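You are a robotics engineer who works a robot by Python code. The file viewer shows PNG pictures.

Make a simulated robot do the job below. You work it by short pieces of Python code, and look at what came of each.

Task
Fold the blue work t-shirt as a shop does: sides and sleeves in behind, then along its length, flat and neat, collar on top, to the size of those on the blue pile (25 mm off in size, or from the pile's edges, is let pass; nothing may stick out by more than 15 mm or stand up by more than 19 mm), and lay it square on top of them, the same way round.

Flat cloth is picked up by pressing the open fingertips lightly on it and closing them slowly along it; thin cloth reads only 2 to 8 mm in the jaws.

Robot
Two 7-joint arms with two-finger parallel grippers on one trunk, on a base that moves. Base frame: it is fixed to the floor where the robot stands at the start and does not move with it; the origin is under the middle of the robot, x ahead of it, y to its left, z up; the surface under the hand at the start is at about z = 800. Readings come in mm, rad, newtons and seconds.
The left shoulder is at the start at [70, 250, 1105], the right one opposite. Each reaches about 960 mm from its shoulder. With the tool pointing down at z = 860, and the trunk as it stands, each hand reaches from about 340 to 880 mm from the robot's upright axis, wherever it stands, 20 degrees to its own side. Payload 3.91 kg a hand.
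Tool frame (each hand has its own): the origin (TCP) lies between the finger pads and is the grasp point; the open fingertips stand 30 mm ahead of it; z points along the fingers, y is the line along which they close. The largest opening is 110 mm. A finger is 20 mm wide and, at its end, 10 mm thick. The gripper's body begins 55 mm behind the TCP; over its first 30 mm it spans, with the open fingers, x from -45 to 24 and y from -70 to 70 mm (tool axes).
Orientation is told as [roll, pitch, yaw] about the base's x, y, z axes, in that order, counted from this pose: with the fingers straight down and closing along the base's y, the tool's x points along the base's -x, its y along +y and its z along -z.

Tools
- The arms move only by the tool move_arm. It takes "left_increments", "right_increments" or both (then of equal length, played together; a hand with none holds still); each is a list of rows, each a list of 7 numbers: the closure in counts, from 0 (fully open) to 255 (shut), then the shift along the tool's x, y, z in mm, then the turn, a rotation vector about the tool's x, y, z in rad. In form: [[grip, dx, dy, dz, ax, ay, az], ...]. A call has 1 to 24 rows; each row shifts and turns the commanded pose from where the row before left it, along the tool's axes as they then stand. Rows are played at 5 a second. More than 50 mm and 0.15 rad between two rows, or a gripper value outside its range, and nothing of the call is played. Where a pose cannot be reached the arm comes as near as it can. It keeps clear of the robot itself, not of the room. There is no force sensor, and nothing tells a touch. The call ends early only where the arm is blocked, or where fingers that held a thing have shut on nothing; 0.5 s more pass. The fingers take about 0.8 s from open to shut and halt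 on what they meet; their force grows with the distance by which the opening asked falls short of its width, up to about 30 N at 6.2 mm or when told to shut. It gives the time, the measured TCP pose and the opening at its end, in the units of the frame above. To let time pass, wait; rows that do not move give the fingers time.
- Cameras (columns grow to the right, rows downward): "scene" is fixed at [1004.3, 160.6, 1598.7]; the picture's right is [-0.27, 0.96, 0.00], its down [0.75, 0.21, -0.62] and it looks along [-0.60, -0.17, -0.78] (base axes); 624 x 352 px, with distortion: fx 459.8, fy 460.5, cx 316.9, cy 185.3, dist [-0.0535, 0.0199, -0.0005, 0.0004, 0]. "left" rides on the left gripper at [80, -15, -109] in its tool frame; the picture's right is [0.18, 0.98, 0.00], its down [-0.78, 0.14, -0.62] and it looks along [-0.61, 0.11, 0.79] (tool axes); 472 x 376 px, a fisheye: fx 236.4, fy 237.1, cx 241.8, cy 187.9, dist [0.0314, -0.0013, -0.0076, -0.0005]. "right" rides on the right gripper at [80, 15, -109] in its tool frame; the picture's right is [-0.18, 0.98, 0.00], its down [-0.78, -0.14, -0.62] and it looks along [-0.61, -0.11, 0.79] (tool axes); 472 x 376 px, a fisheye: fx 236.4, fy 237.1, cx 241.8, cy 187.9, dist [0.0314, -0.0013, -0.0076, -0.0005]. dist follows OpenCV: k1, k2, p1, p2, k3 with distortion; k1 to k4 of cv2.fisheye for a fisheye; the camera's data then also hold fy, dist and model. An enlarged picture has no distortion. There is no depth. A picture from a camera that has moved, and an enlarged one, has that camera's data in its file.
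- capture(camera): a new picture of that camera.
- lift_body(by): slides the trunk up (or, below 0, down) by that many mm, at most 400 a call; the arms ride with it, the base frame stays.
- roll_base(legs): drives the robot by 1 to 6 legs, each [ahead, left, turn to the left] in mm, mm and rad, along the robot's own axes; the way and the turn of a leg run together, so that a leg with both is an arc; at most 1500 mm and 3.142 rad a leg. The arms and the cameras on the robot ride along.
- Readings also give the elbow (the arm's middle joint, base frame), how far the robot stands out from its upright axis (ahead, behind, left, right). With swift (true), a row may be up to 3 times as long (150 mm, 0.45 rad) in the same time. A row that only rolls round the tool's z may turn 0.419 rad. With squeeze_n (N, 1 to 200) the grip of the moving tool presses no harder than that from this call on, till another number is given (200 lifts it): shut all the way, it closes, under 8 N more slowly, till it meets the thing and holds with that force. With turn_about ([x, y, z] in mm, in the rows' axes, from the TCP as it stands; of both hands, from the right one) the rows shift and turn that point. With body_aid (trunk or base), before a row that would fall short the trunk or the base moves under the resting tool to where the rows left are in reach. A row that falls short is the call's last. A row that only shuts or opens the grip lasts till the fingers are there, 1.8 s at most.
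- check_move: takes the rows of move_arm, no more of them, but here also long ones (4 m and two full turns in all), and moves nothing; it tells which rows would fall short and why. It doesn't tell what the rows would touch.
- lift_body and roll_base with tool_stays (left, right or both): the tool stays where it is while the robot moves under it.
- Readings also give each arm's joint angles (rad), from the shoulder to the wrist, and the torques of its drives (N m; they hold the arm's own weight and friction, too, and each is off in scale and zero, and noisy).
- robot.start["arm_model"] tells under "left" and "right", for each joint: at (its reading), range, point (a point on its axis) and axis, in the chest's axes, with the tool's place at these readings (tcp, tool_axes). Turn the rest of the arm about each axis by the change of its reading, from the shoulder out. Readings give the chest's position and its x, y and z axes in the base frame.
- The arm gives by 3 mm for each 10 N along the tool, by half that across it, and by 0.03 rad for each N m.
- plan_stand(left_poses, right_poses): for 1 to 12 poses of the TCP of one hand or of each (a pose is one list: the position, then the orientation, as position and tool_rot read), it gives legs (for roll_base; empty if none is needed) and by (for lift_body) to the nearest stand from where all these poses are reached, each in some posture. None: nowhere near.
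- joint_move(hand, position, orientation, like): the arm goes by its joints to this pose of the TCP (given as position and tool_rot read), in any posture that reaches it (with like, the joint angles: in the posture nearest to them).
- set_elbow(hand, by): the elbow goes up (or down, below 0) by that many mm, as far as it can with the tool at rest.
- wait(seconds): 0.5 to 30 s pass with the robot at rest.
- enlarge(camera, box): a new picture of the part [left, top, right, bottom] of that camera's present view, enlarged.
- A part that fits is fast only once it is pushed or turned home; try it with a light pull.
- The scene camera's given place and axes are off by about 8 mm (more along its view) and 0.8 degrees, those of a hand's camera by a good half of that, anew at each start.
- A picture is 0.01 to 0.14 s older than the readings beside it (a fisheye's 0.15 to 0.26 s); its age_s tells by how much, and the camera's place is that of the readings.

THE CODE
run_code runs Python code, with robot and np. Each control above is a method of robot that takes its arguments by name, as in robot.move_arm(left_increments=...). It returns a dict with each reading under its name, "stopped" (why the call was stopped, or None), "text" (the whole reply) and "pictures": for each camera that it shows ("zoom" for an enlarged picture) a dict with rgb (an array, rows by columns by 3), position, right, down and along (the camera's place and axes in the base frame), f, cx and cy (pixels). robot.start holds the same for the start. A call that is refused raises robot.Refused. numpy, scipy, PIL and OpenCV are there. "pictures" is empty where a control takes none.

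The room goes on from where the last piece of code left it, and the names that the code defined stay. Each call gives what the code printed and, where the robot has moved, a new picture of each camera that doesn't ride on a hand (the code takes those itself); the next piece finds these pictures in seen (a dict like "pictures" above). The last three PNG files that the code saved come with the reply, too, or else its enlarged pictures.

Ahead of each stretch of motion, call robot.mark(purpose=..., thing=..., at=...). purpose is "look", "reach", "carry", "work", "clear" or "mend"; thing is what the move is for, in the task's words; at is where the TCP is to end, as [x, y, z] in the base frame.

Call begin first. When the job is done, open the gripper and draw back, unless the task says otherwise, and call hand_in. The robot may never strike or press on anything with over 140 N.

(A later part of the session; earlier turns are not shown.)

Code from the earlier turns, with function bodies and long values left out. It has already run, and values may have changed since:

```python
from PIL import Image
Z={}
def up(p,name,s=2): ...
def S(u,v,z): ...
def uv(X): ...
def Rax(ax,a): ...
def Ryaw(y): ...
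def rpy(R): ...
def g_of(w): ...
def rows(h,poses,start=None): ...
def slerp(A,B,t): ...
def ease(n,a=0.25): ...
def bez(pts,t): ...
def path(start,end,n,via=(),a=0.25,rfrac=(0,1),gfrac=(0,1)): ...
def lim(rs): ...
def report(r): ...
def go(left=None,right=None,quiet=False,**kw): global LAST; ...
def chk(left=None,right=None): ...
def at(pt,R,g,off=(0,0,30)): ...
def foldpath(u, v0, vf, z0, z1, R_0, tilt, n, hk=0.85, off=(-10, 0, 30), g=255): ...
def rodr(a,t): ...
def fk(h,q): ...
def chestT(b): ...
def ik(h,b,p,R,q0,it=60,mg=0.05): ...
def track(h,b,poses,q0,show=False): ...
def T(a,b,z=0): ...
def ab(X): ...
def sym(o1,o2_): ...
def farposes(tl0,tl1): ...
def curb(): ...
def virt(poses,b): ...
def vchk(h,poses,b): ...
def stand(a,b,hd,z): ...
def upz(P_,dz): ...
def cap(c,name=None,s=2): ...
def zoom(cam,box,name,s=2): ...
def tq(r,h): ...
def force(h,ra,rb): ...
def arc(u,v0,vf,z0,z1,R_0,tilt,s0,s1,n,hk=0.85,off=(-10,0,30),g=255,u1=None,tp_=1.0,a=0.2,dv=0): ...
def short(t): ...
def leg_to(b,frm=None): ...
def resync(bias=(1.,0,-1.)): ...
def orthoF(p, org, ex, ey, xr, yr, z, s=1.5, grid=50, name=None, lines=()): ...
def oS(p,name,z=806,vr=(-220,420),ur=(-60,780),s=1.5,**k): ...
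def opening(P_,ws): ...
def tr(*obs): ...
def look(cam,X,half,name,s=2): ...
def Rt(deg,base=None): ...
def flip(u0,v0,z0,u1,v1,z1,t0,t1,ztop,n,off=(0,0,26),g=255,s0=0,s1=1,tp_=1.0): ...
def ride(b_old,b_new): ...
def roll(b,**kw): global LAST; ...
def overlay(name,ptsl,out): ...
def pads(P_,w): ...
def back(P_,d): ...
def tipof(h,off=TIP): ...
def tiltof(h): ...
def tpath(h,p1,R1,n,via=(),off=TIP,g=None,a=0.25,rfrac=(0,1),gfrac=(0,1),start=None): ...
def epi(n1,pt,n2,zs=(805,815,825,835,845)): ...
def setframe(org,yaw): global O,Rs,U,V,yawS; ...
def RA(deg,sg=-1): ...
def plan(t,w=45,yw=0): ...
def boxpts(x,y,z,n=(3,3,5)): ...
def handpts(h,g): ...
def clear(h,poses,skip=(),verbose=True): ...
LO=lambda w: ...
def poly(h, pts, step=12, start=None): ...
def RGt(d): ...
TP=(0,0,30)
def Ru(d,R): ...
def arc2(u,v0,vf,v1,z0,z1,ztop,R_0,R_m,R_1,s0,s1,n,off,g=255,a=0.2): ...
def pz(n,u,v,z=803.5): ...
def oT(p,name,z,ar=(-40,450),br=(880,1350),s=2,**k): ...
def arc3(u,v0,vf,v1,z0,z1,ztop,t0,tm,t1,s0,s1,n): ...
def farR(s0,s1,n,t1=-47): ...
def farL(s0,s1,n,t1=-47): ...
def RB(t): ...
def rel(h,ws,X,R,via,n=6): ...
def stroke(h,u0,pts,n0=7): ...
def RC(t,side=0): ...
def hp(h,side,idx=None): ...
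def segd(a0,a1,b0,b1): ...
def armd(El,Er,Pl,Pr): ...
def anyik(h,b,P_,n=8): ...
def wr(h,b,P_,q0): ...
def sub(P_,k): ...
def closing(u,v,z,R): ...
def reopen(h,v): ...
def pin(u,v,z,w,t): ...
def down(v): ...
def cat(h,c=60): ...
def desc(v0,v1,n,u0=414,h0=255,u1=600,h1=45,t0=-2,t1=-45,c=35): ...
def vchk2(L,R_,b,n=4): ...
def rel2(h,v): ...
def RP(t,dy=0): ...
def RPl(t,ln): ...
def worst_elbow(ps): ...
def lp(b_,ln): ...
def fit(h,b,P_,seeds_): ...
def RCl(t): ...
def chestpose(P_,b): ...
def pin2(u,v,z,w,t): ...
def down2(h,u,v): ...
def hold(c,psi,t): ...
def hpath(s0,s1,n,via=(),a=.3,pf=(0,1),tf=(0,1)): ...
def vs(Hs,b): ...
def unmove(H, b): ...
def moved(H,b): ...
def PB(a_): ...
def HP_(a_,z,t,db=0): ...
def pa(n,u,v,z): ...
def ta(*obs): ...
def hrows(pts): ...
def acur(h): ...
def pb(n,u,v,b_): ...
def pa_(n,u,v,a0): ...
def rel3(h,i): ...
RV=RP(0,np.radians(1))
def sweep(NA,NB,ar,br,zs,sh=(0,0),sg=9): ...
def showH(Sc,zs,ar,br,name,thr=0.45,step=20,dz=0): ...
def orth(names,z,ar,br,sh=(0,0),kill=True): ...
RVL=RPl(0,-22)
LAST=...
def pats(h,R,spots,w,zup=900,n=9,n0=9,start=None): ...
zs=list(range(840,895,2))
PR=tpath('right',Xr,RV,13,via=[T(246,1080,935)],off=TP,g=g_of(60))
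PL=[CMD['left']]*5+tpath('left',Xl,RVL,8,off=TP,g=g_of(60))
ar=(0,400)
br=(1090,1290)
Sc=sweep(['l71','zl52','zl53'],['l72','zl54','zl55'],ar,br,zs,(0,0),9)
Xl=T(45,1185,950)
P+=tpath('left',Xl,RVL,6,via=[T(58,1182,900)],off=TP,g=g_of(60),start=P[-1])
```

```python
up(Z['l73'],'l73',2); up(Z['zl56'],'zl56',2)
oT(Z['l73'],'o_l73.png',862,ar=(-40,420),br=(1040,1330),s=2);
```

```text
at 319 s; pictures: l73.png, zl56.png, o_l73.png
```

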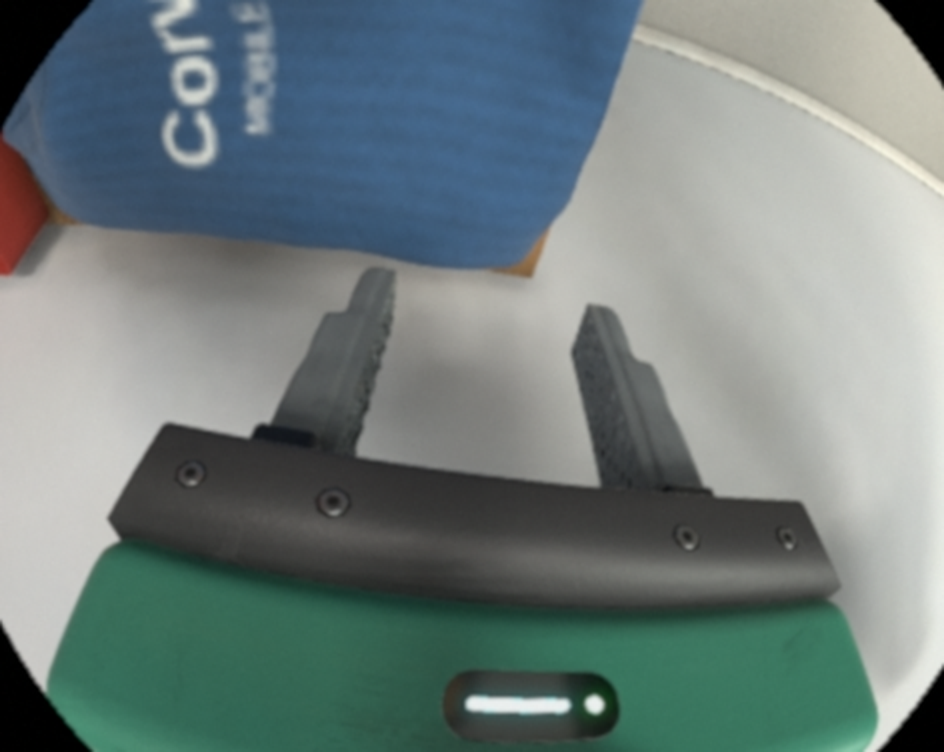

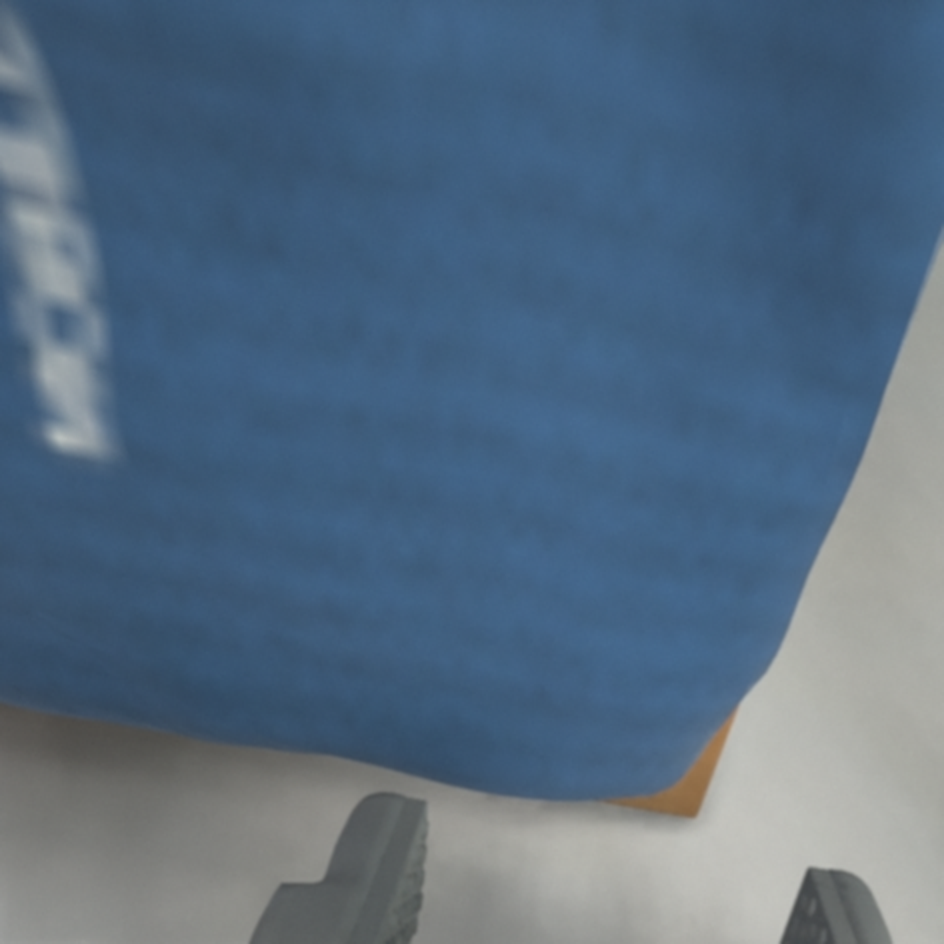

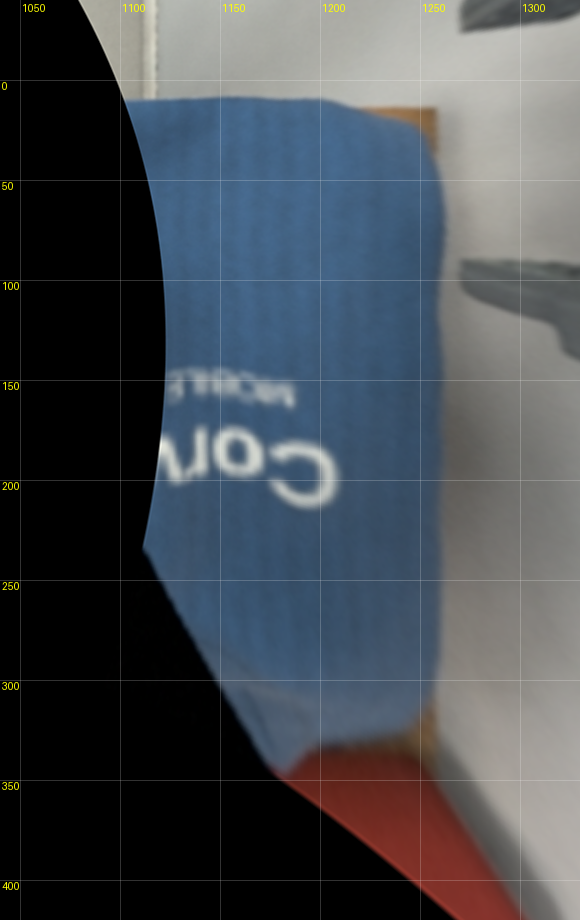

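```python
Xl=T(-65,1160,975)
P=tpath('left',Xl,RVL,7,off=TP,g=g_of(60))
print(clear('left',P),chk(left=P))
print({k:v for k,v in LAST.items() if k not in('pictures','text')})
```

```text
left clear: {}
every row is in reach
{} {'stopped': None, 'text': 'every row is in reach', 'every row is in reach': '', 'pictures': {}}
{'stopped': None, 'clock': 318.9, 'left_position': [566.9, 794.7, 976.6], 'left_tool_rot': [-0.002, -0.384, 1.391], 'left_grip_width': 58.5, 'left_joint angles': [1.571, 0.532, -1.489, 1.73, 1.208, -1.761, 1.84], 'left_joint torques': [31.77, -0.12, 12.0, -0.54, -0.18, -0.32, -0.14], 'left_elbow': [217.0, 880.9, 1125.1], 'right_position': [642.1, 504.2, 1012.6], 'right_tool_rot': [-0.003, 0.004, 1.408], 'right_grip_width': 60.3, 'right_joint angles': [1.74, 0.656, -1.552, 1.972, -1.403, 1.635, -2.531], 'right_joint torques': [17.1, -1.29, 6.92, -1.58, -0.02, 0.03, 0.03], 'right_elbow': [780.0, 161.0, 1179.9], "left joints allow a turn about the tool's z of": [4.887, -1.222], 'trunk travel left (down, up)': [-558.0, 382.0], 'robot x, y, heading': [169.5, 276.7, 0.694], 'stands out': [680.0, 290.0, 500.0, 540.0], 'chest position': [174.3, 277.3, 1123.1], 'chest axes': [[0.7669, 0.6417, -0.0043], [-0.6417, 0.767, 0.0002], [0.0034, 0.0026, 1.0]]}
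at 319 s; pictures: scene
```

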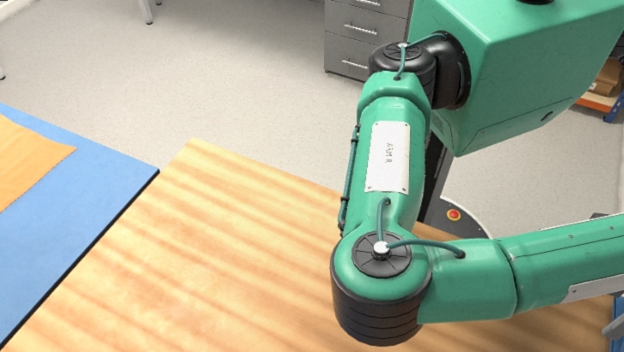

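```python
print(ab(np.array(LAST['left_elbow'])))
```

```text
[-314.8 1198.6 1125.1]
at 319 s; pictures: none, as the robot has not moved
```

```python
bb=(169.5,276.7,0.694,1123.)
w,q,E=track('left',bb,P,LAST['left_joint angles'])
print(w,[np.round(ab(e[3])) for e in E],[round(worst_elbow(e)) for e in E])
if max(worst_elbow(e) for e in E)<1245:
    robot.mark(purpose='clear',thing='blue work t-shirt',at=[float(x) for x in Xl])
    go(left=P)
    cap('left','l74',2); look('left',T(70,1190,865),70,'zl58',1); look('left',T(200,1170,865),60,'zl59',2)
    ar=(0,400); br=(1090,1290)
    Sc=sweep(['l73','zl56','zl57'],['l74','zl58','zl59'],ar,br,zs,(0,0),9)
    HL3,ML3=showH(Sc,zs,ar,br,'H3.png')
```

```text
0.08193666747582287 [array([-318., 1202., 1125.]), array([-335., 1205., 1127.]), array([-351., 1208., 1128.]), array([-367., 1209., 1130.]), array([-384., 1211., 1131.]), array([-401., 1211., 1133.]), array([-408., 1211., 1133.])] [1202, 1205, 1208, 1209, 1211, 1211, 1211]
left pos [ 453.8  789.6 1001.4] err [-0.7  0.9 -1.4] roterr(mrad) [ 0.4  1.8 -8.5] grip 58.5 elbow [120.9, 905.9, 1148.9]
    q [1.663, 0.778, -1.513, 2.063, 1.323, -1.794, 1.929] tq [26.7, -0.71, 11.18, -1.39, -0.09, -0.39, -0.1]
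right pos [ 641.8  504.5 1012.8] err [-1.2  1.4 -2.2] roterr(mrad) [-4.7 -4.3 -6.7] grip 60.3 elbow [780.1, 160.9, 1177.9]
    q [1.745, 0.654, -1.548, 1.97, -1.4, 1.639, -2.532] tq [16.85, -1.62, 6.71, -1.84, -0.01, -0.02, 0.12]
clock 320.7 stopped None base [169.5, 276.7, 0.694] chest [173.8, 277.3, 1120.1]
at 321 s; pictures: scene, zl58.png, zl59.png, H3.png
```

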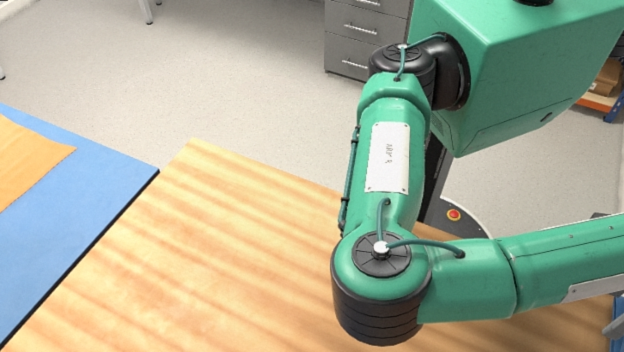

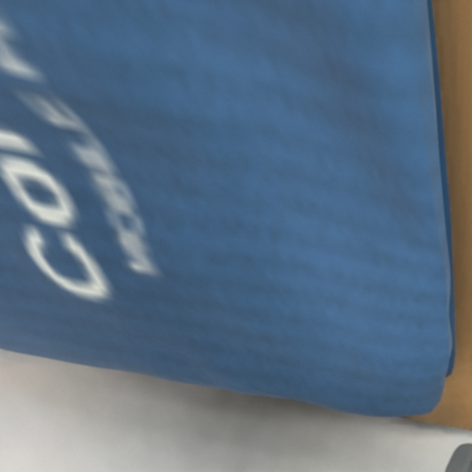

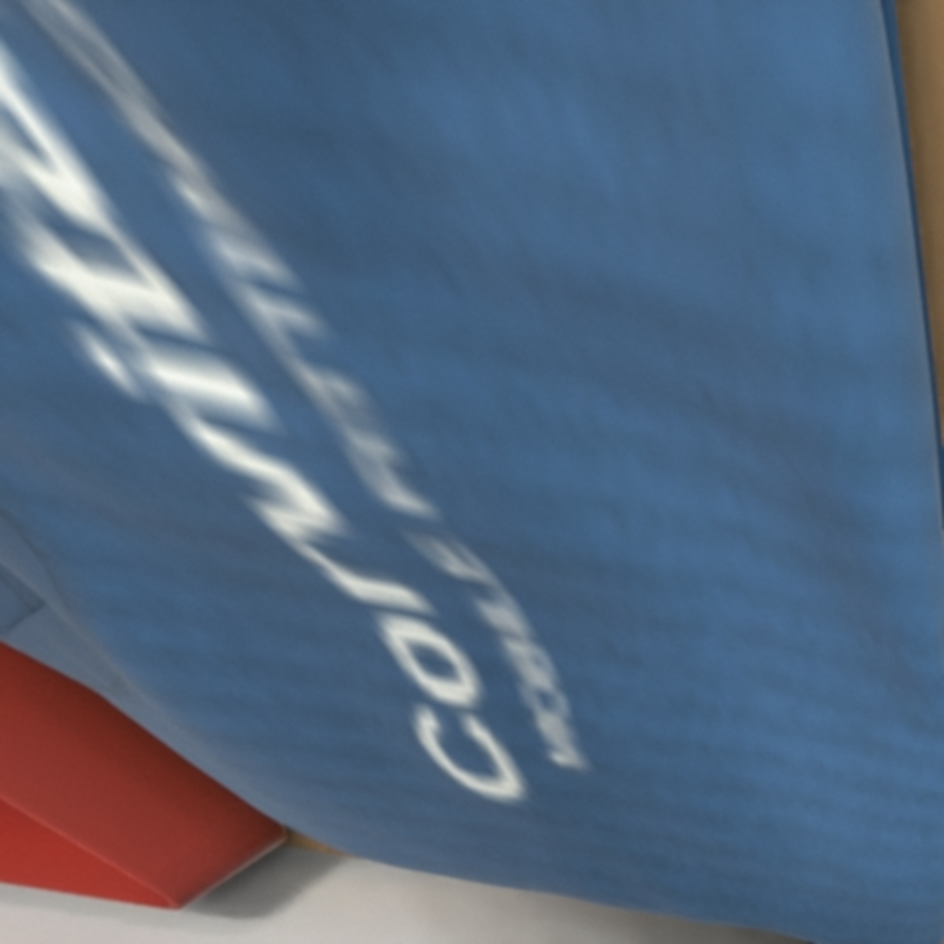

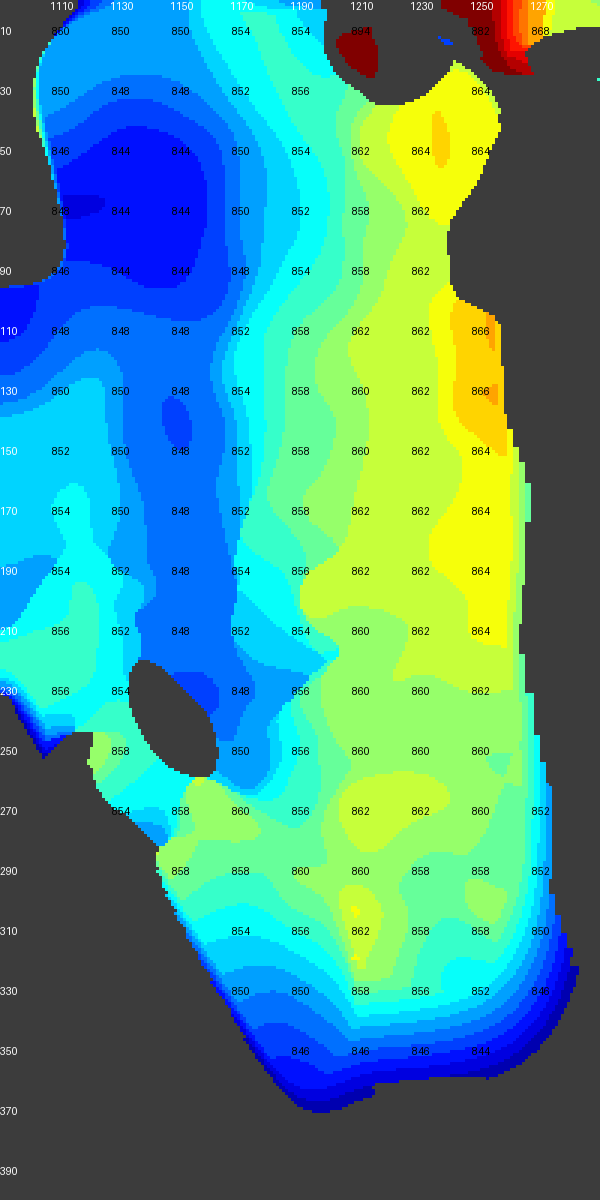

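```python
oT(Z['zr51'],'o_a.png',848,ar=(-20,410),br=(920,1120),s=3)
oT(Z['r70'],'o_b.png',848,ar=(-20,410),br=(920,1120),s=3)
oT(Z['zr53'],'o_c.png',848,ar=(-20,410),br=(920,1120),s=3)
Image.fromarray(np.hstack([np.array(Image.open(f)) for f in['o_a.png','o_b.png','o_c.png']])).save('o_abc.png')
up(Z['l74'],'l74',2)
look('right',T(330,965,840),28,'zr54',2);
```

```text
at 321 s; pictures: o_abc.png, l74.png, zr54.png
```

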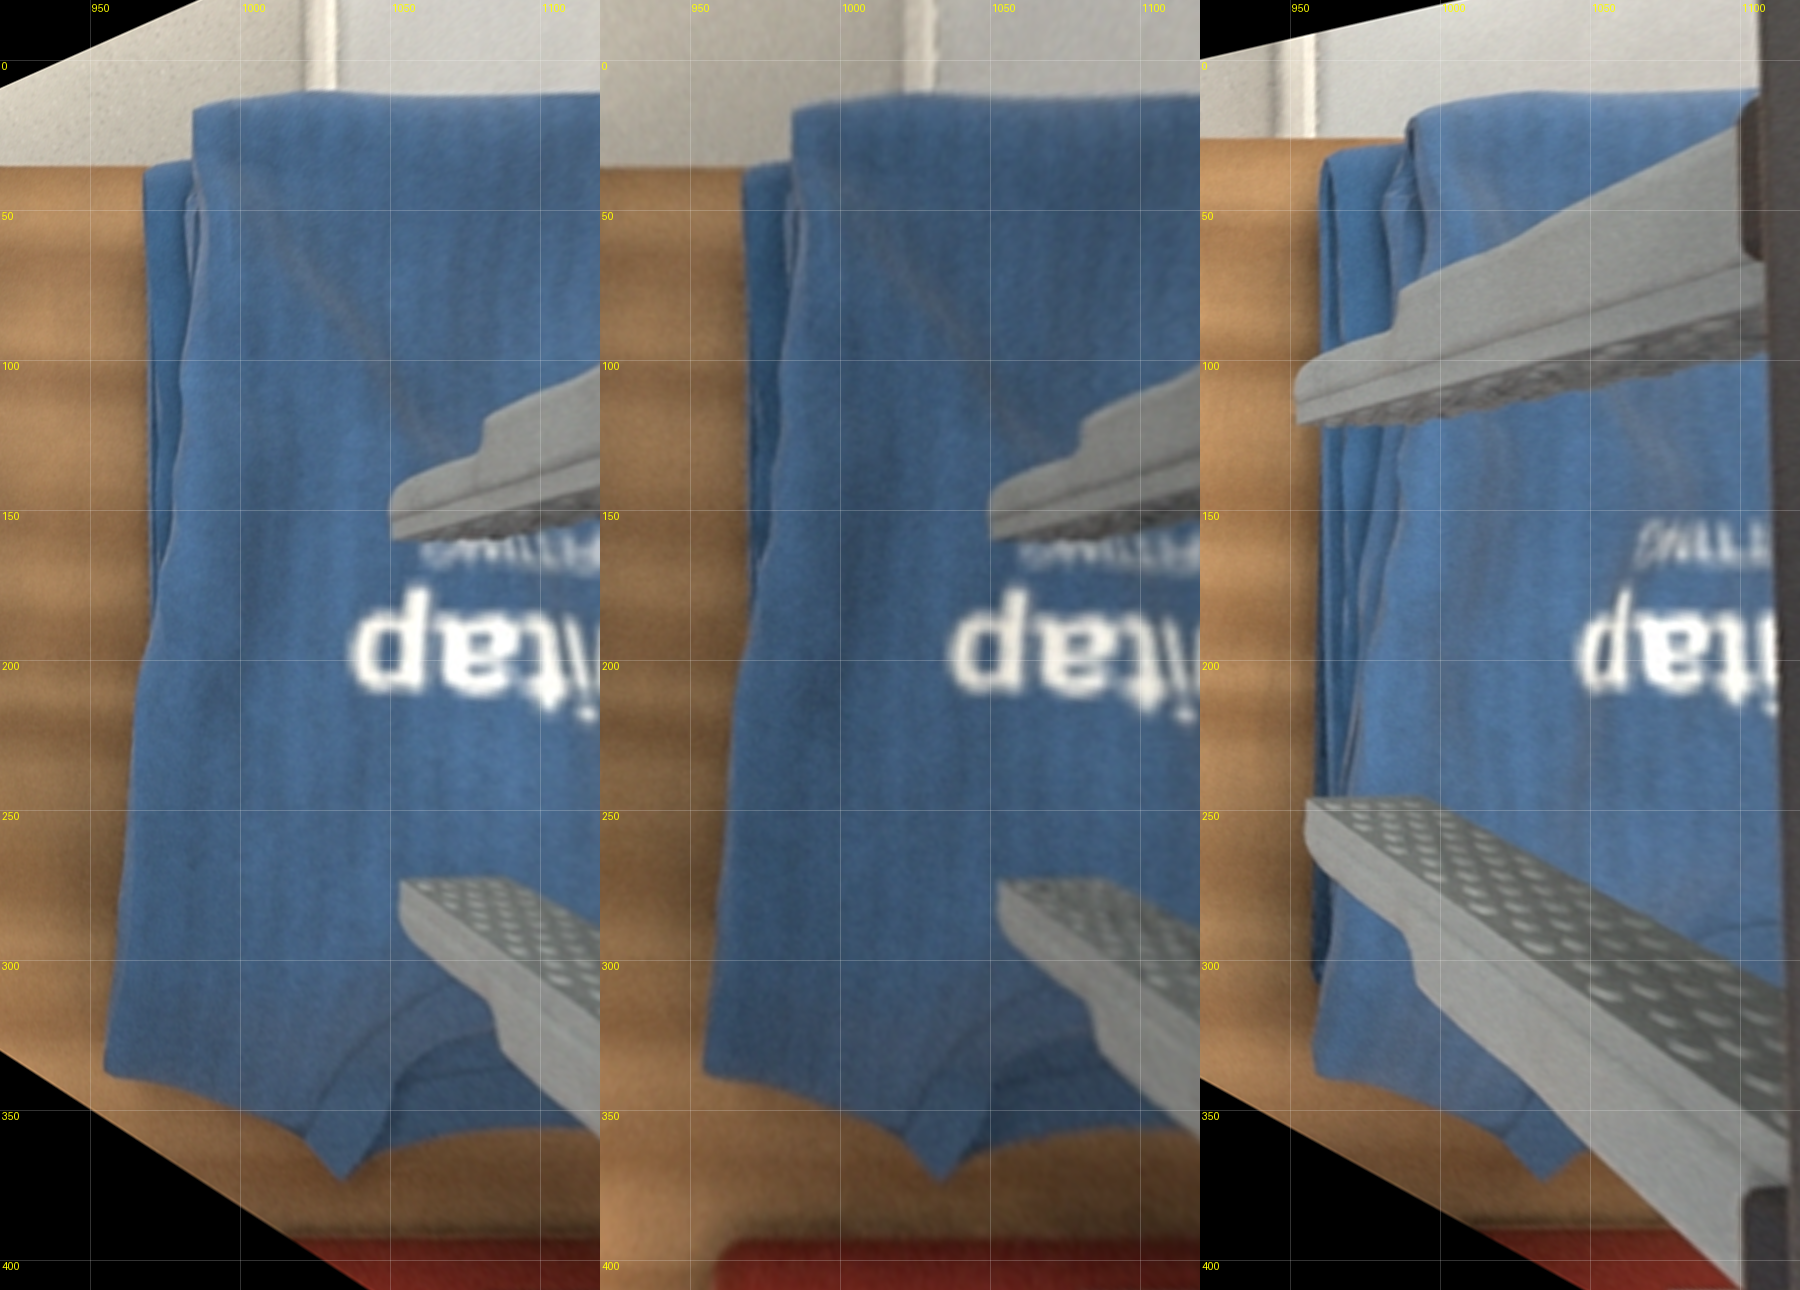

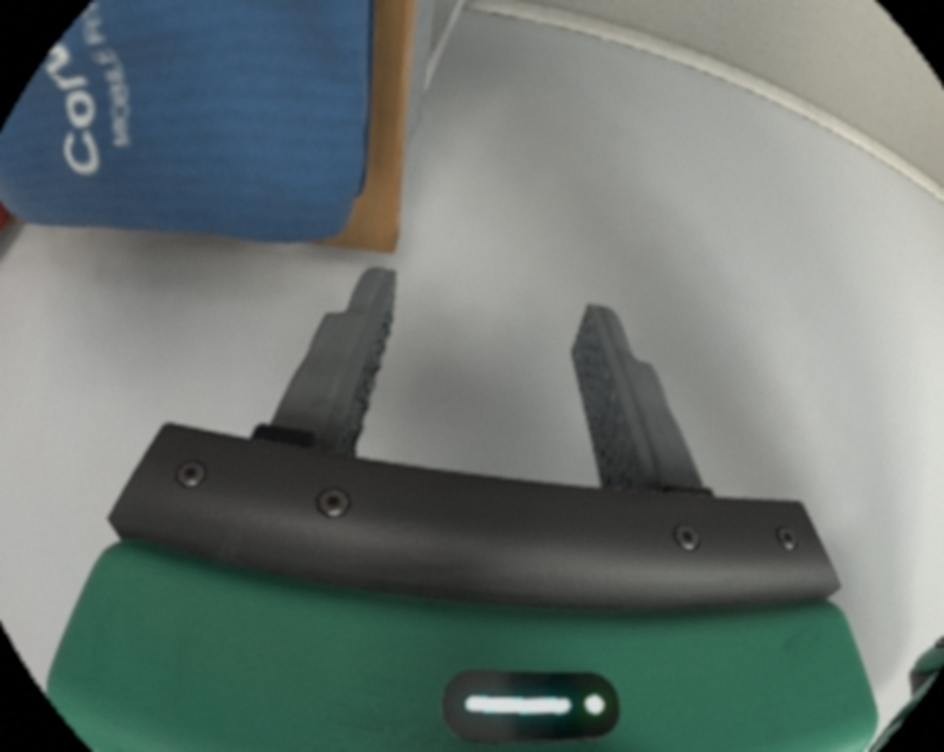

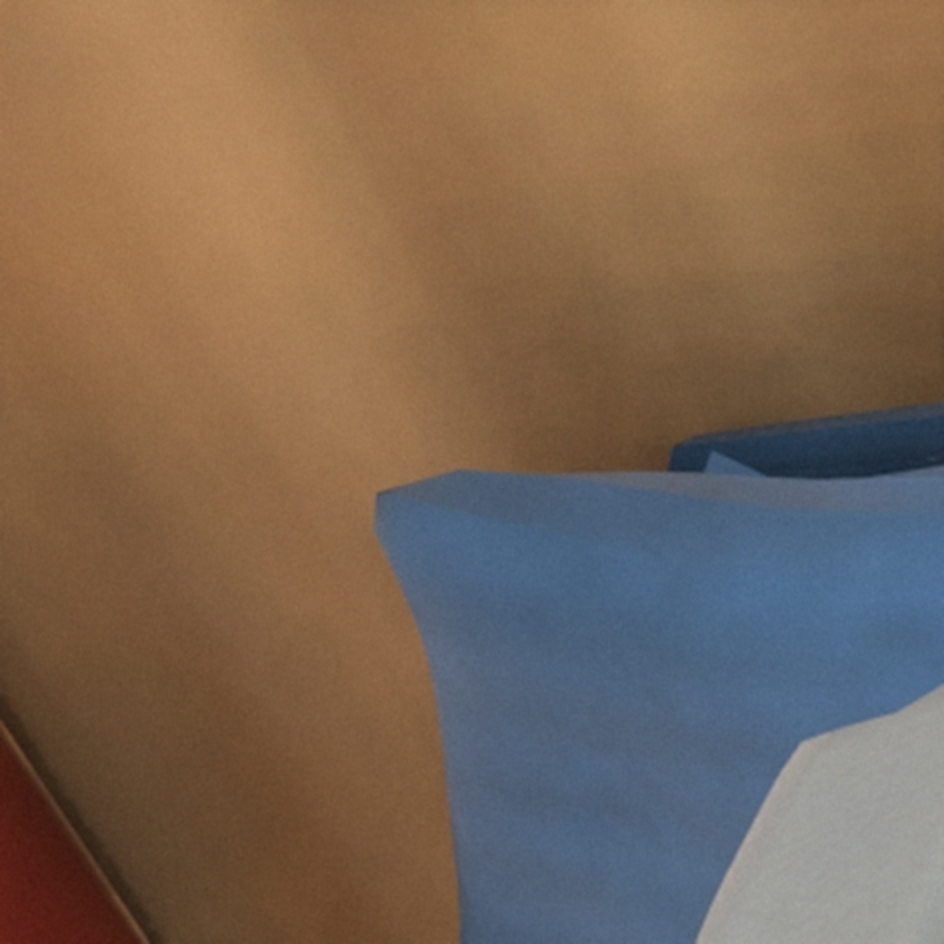

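```python
Xl=T(-25,1222,1130); Rl=RPl(0,0)
P=tpath('left',Xl,Rl,9,off=TP,g=0)
w,q,E=track('left',bb,P,LAST['left_joint angles'])
print(w,[np.round(ab(e[3])) for e in E],[np.round(ab(e[5])) for e in E],[round(worst_elbow(e)) for e in E])
print(clear('left',P),chk(left=P))
```

```text
0.004644833223866888 [array([-410., 1210., 1154.]), array([-409., 1209., 1160.]), array([-407., 1209., 1167.]), array([-403., 1208., 1175.]), array([-397., 1207., 1182.]), array([-389., 1205., 1190.]), array([-380., 1203., 1198.]), array([-371., 1201., 1204.]), array([-366., 1200., 1208.])] [array([ -63., 1085., 1188.]), array([ -59., 1100., 1209.]), array([ -53., 1120., 1233.]), array([ -48., 1139., 1257.]), array([ -42., 1159., 1280.]), array([ -37., 1179., 1303.]), array([ -31., 1198., 1325.]), array([ -27., 1215., 1342.]), array([ -25., 1222., 1350.])] [1211, 1211, 1211, 1211, 1210, 1209, 1208, 1206, 1205]
left clear: {}
every row is in reach
{} {'stopped': None, 'text': 'every row is in reach', 'every row is in reach': '', 'pictures': {}}
at 321 s; pictures: scene
```

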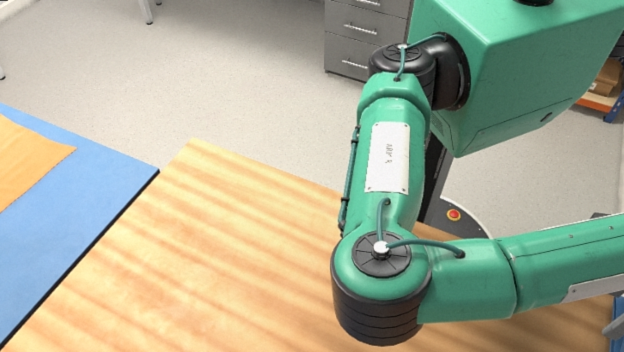

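```python
Xl=T(-25,1212,1130)
P=tpath('left',Xl,Rl,9,off=TP,g=0)
robot.mark(purpose='clear',thing='blue work t-shirt',at=[float(x) for x in Xl])
go(left=P)
cap('left','l75',2); look('left',T(170,1130,855),120,'zl60',2); look('left',T(180,1250,855),85,'zl61',1)
oT(Z['zl60'],'o_a.png',855,ar=(-30,420),br=(920,1320),s=2); oT(Z['zl61'],'o_b.png',855,ar=(-30,420),br=(1170,1320),s=2)
Image.fromarray(np.hstack([np.array(Image.open(f)) for f in['o_a.png','o_b.png']])).save('o_ab.png')
print(np.round(ab(np.array(Z['l75']['position']))))
up(Z['l75'],'l75',2); up(Z['zl60'],'zl60',2); Image.open('o_ab.png').save('o_ab.png')
```

```text
left pos [ 505.3  844.4 1159. ] err [ 0.5  0.3 -1. ] roterr(mrad) [  4.3   1.3 -11.2] grip 107.6 elbow [150.0, 883.0, 1243.0]
    q [1.948, 0.663, -1.538, 1.489, 1.848, -1.854, 1.559] tq [29.97, -2.18, 11.07, -2.14, 0.06, -0.24, -0.13]
right pos [ 641.9  504.4 1012.6] err [-1.1  1.3 -2.4] roterr(mrad) [-4.7 -4.3 -6.7] grip 60.3 elbow [780.0, 161.0, 1179.0]
    q [1.744, 0.654, -1.55, 1.972, -1.401, 1.637, -2.531] tq [17.37, -1.21, 6.91, -1.84, -0.03, 0.01, 0.09]
clock 322.9 stopped None base [169.5, 276.7, 0.694] chest [174.2, 277.4, 1121.3]
[ -11. 1130. 1268.]
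at 323 s; pictures: scene, l75.png, zl60.png, o_ab.png
```

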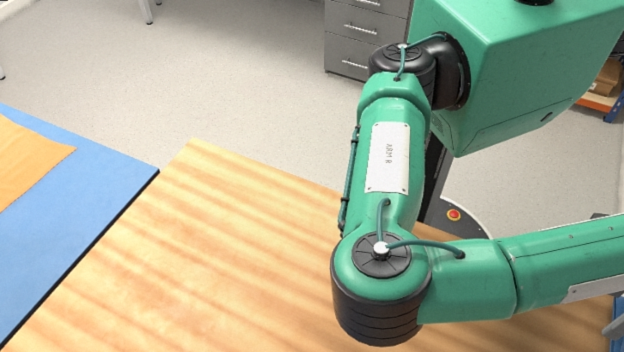

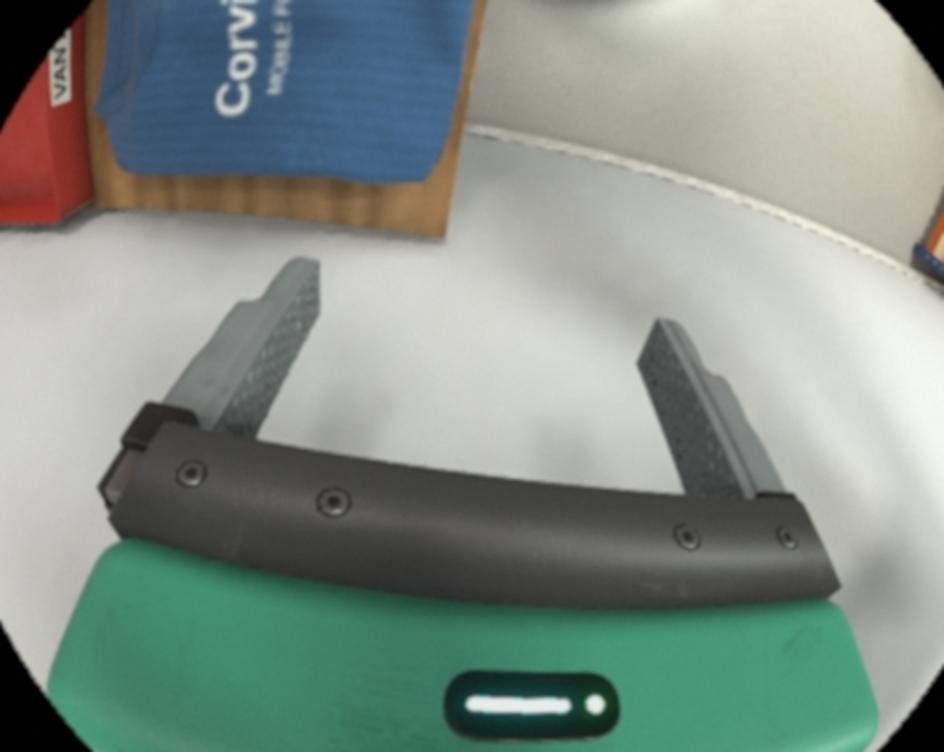

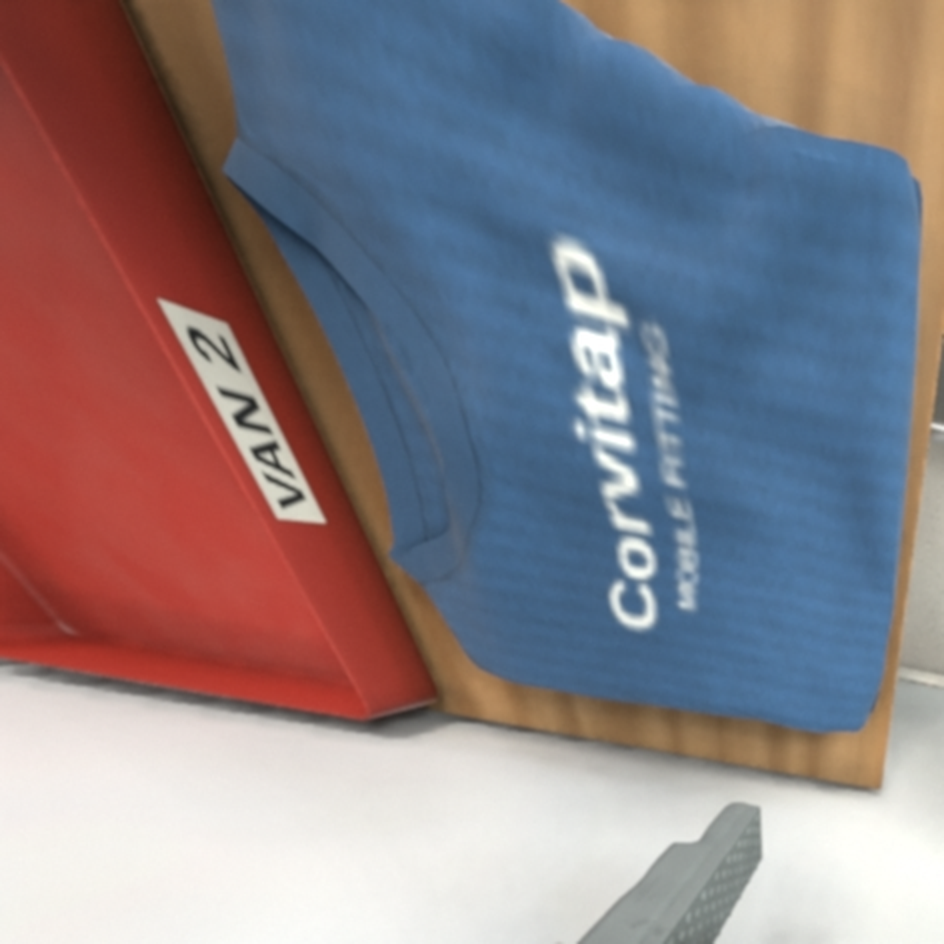

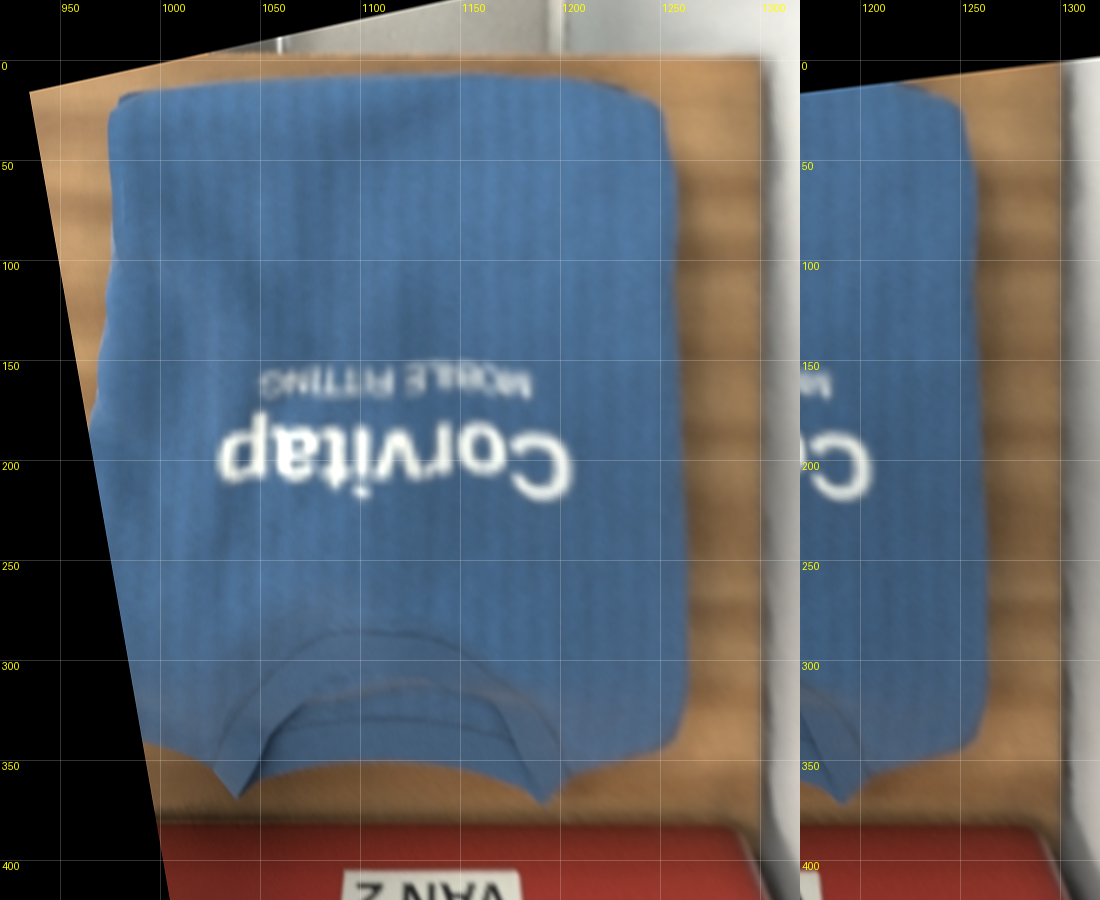

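```python
zoom('left',[20,0,260,30],'zl62',1)
zoom('left',[20,0,160,20],'zl63',1)
zoom('left',[0,0,300,24],'zl64',2)
oT(Z['zl64'],'o_a.png',852,ar=(-30,420),br=(900,1320),s=2)
oT(Z['zl62'],'o_b.png',852,ar=(-30,420),br=(900,1320),s=2)
Image.fromarray(np.hstack([np.array(Image.open(f)) for f in['o_a.png','o_b.png']])).save('o_ab.png')
up(Z['zl64'],'zl64',2); up(Z['zl63'],'zl63',2); Image.open('o_ab.png').save('o_ab.png')
```

```text
at 323 s; pictures: zl64.png, zl63.png, o_ab.png
```

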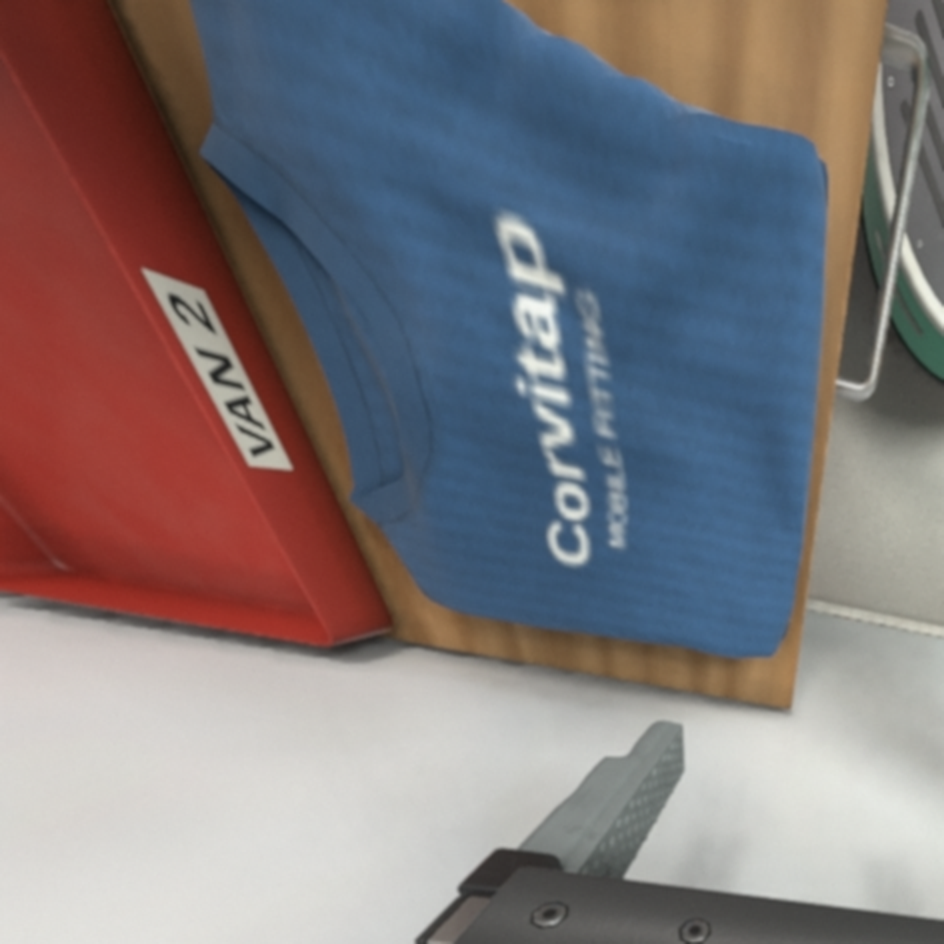

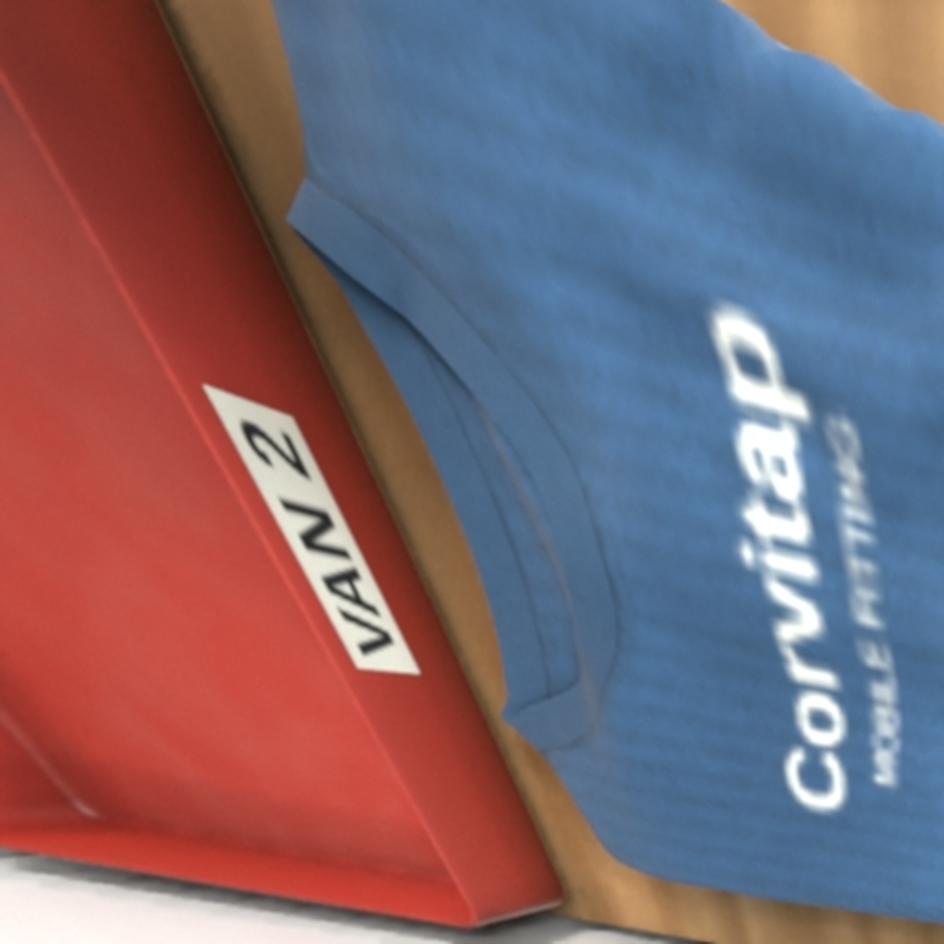

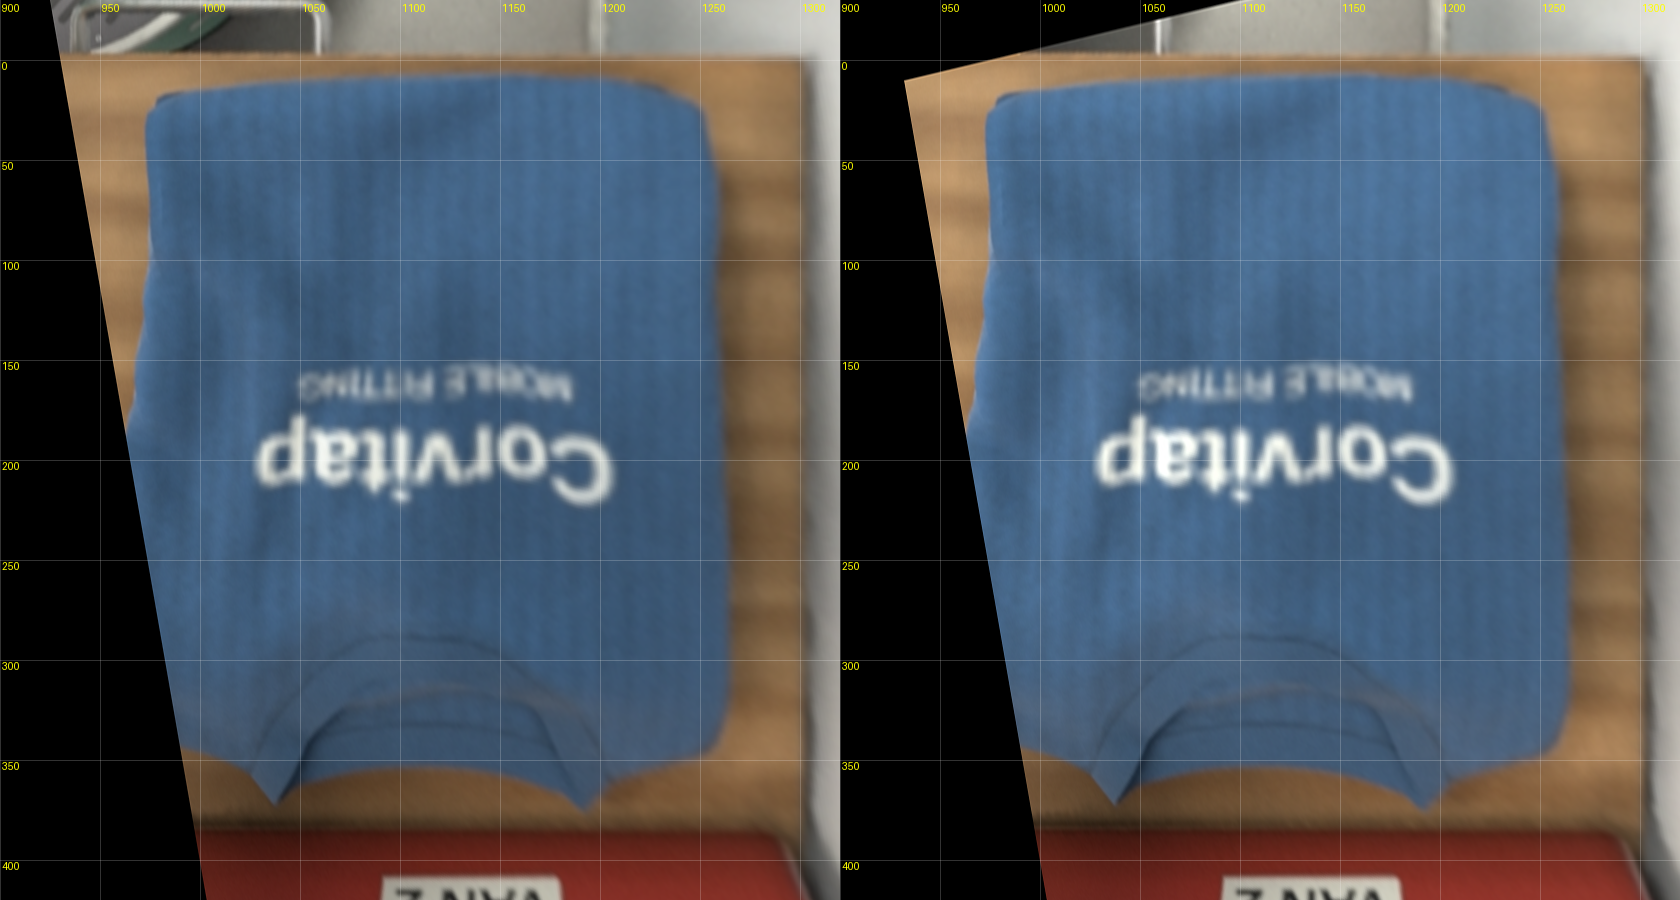

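```python
Xr=T(297,928,846)
P=tpath('right',Xr,RV,10,via=[T(275,920,915)],off=TP,g=g_of(42),a=.3)
Pp=tpath('right',T(297,964,845),RV,6,off=TP,g=g_of(42),start=P[-1])
w,q,E=track('right',bb,P+Pp,LAST['right_joint angles'])
print(w,np.round(q,2),TP,np.round(RV,3))
print(clear('right',P+Pp),chk(right=P+Pp))
robot.mark(purpose='reach',thing='blue work t-shirt (overhanging shoulder)',at=[float(x) for x in Xr])
go(right=P)
cap('right','r76',2); look('right',T(300,965,848),75,'zr55',2)
oT(Z['zr55'],'o_a.png',848,ar=(200,400),br=(890,1070),s=5);
```

```text
0.09208143342164576 [ 1.5  0.6 -1.7  1.6 -1.6  1.4 -2.9] (0, 0, 30) [[-0.2 -1.   0. ]
 [-1.   0.2  0. ]
 [ 0.   0.  -1. ]]
right clear: {'finger/pile': (12.0, 15)}
every row is in reach
{('finger', 'pile'): (np.float64(12.0), 15)} {'stopped': None, 'text': 'every row is in reach', 'every row is in reach': '', 'pictures': {}}
left pos [ 505.3  844.1 1158.6] err [ 0.5  0.  -1.4] roterr(mrad) [  5.3   1.1 -11.2] grip 107.6 elbow [149.1, 882.9, 1244.0]
    q [1.944, 0.665, -1.538, 1.496, 1.845, -1.85, 1.562] tq [30.19, -1.88, 11.12, -2.52, 0.14, -0.22, -0.12]
right pos [772.7 509.1 873.8] err [-0.2  0.4 -2.2] roterr(mrad) [-4.3 -1.3 -3.7] grip 42.2 elbow [785.1, 138.9, 1109.0]
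    q [1.531, 0.717, -1.662, 1.684, -1.62, 1.459, -2.883] tq [18.7, -0.3, 7.46, 0.37, -0.14, -0.04, 0.13]
clock 325.2 stopped None base [169.5, 276.7, 0.694] chest [174.2, 277.5, 1123.1]
at 325 s; pictures: scene, r76.png, zr55.png, o_a.png
```

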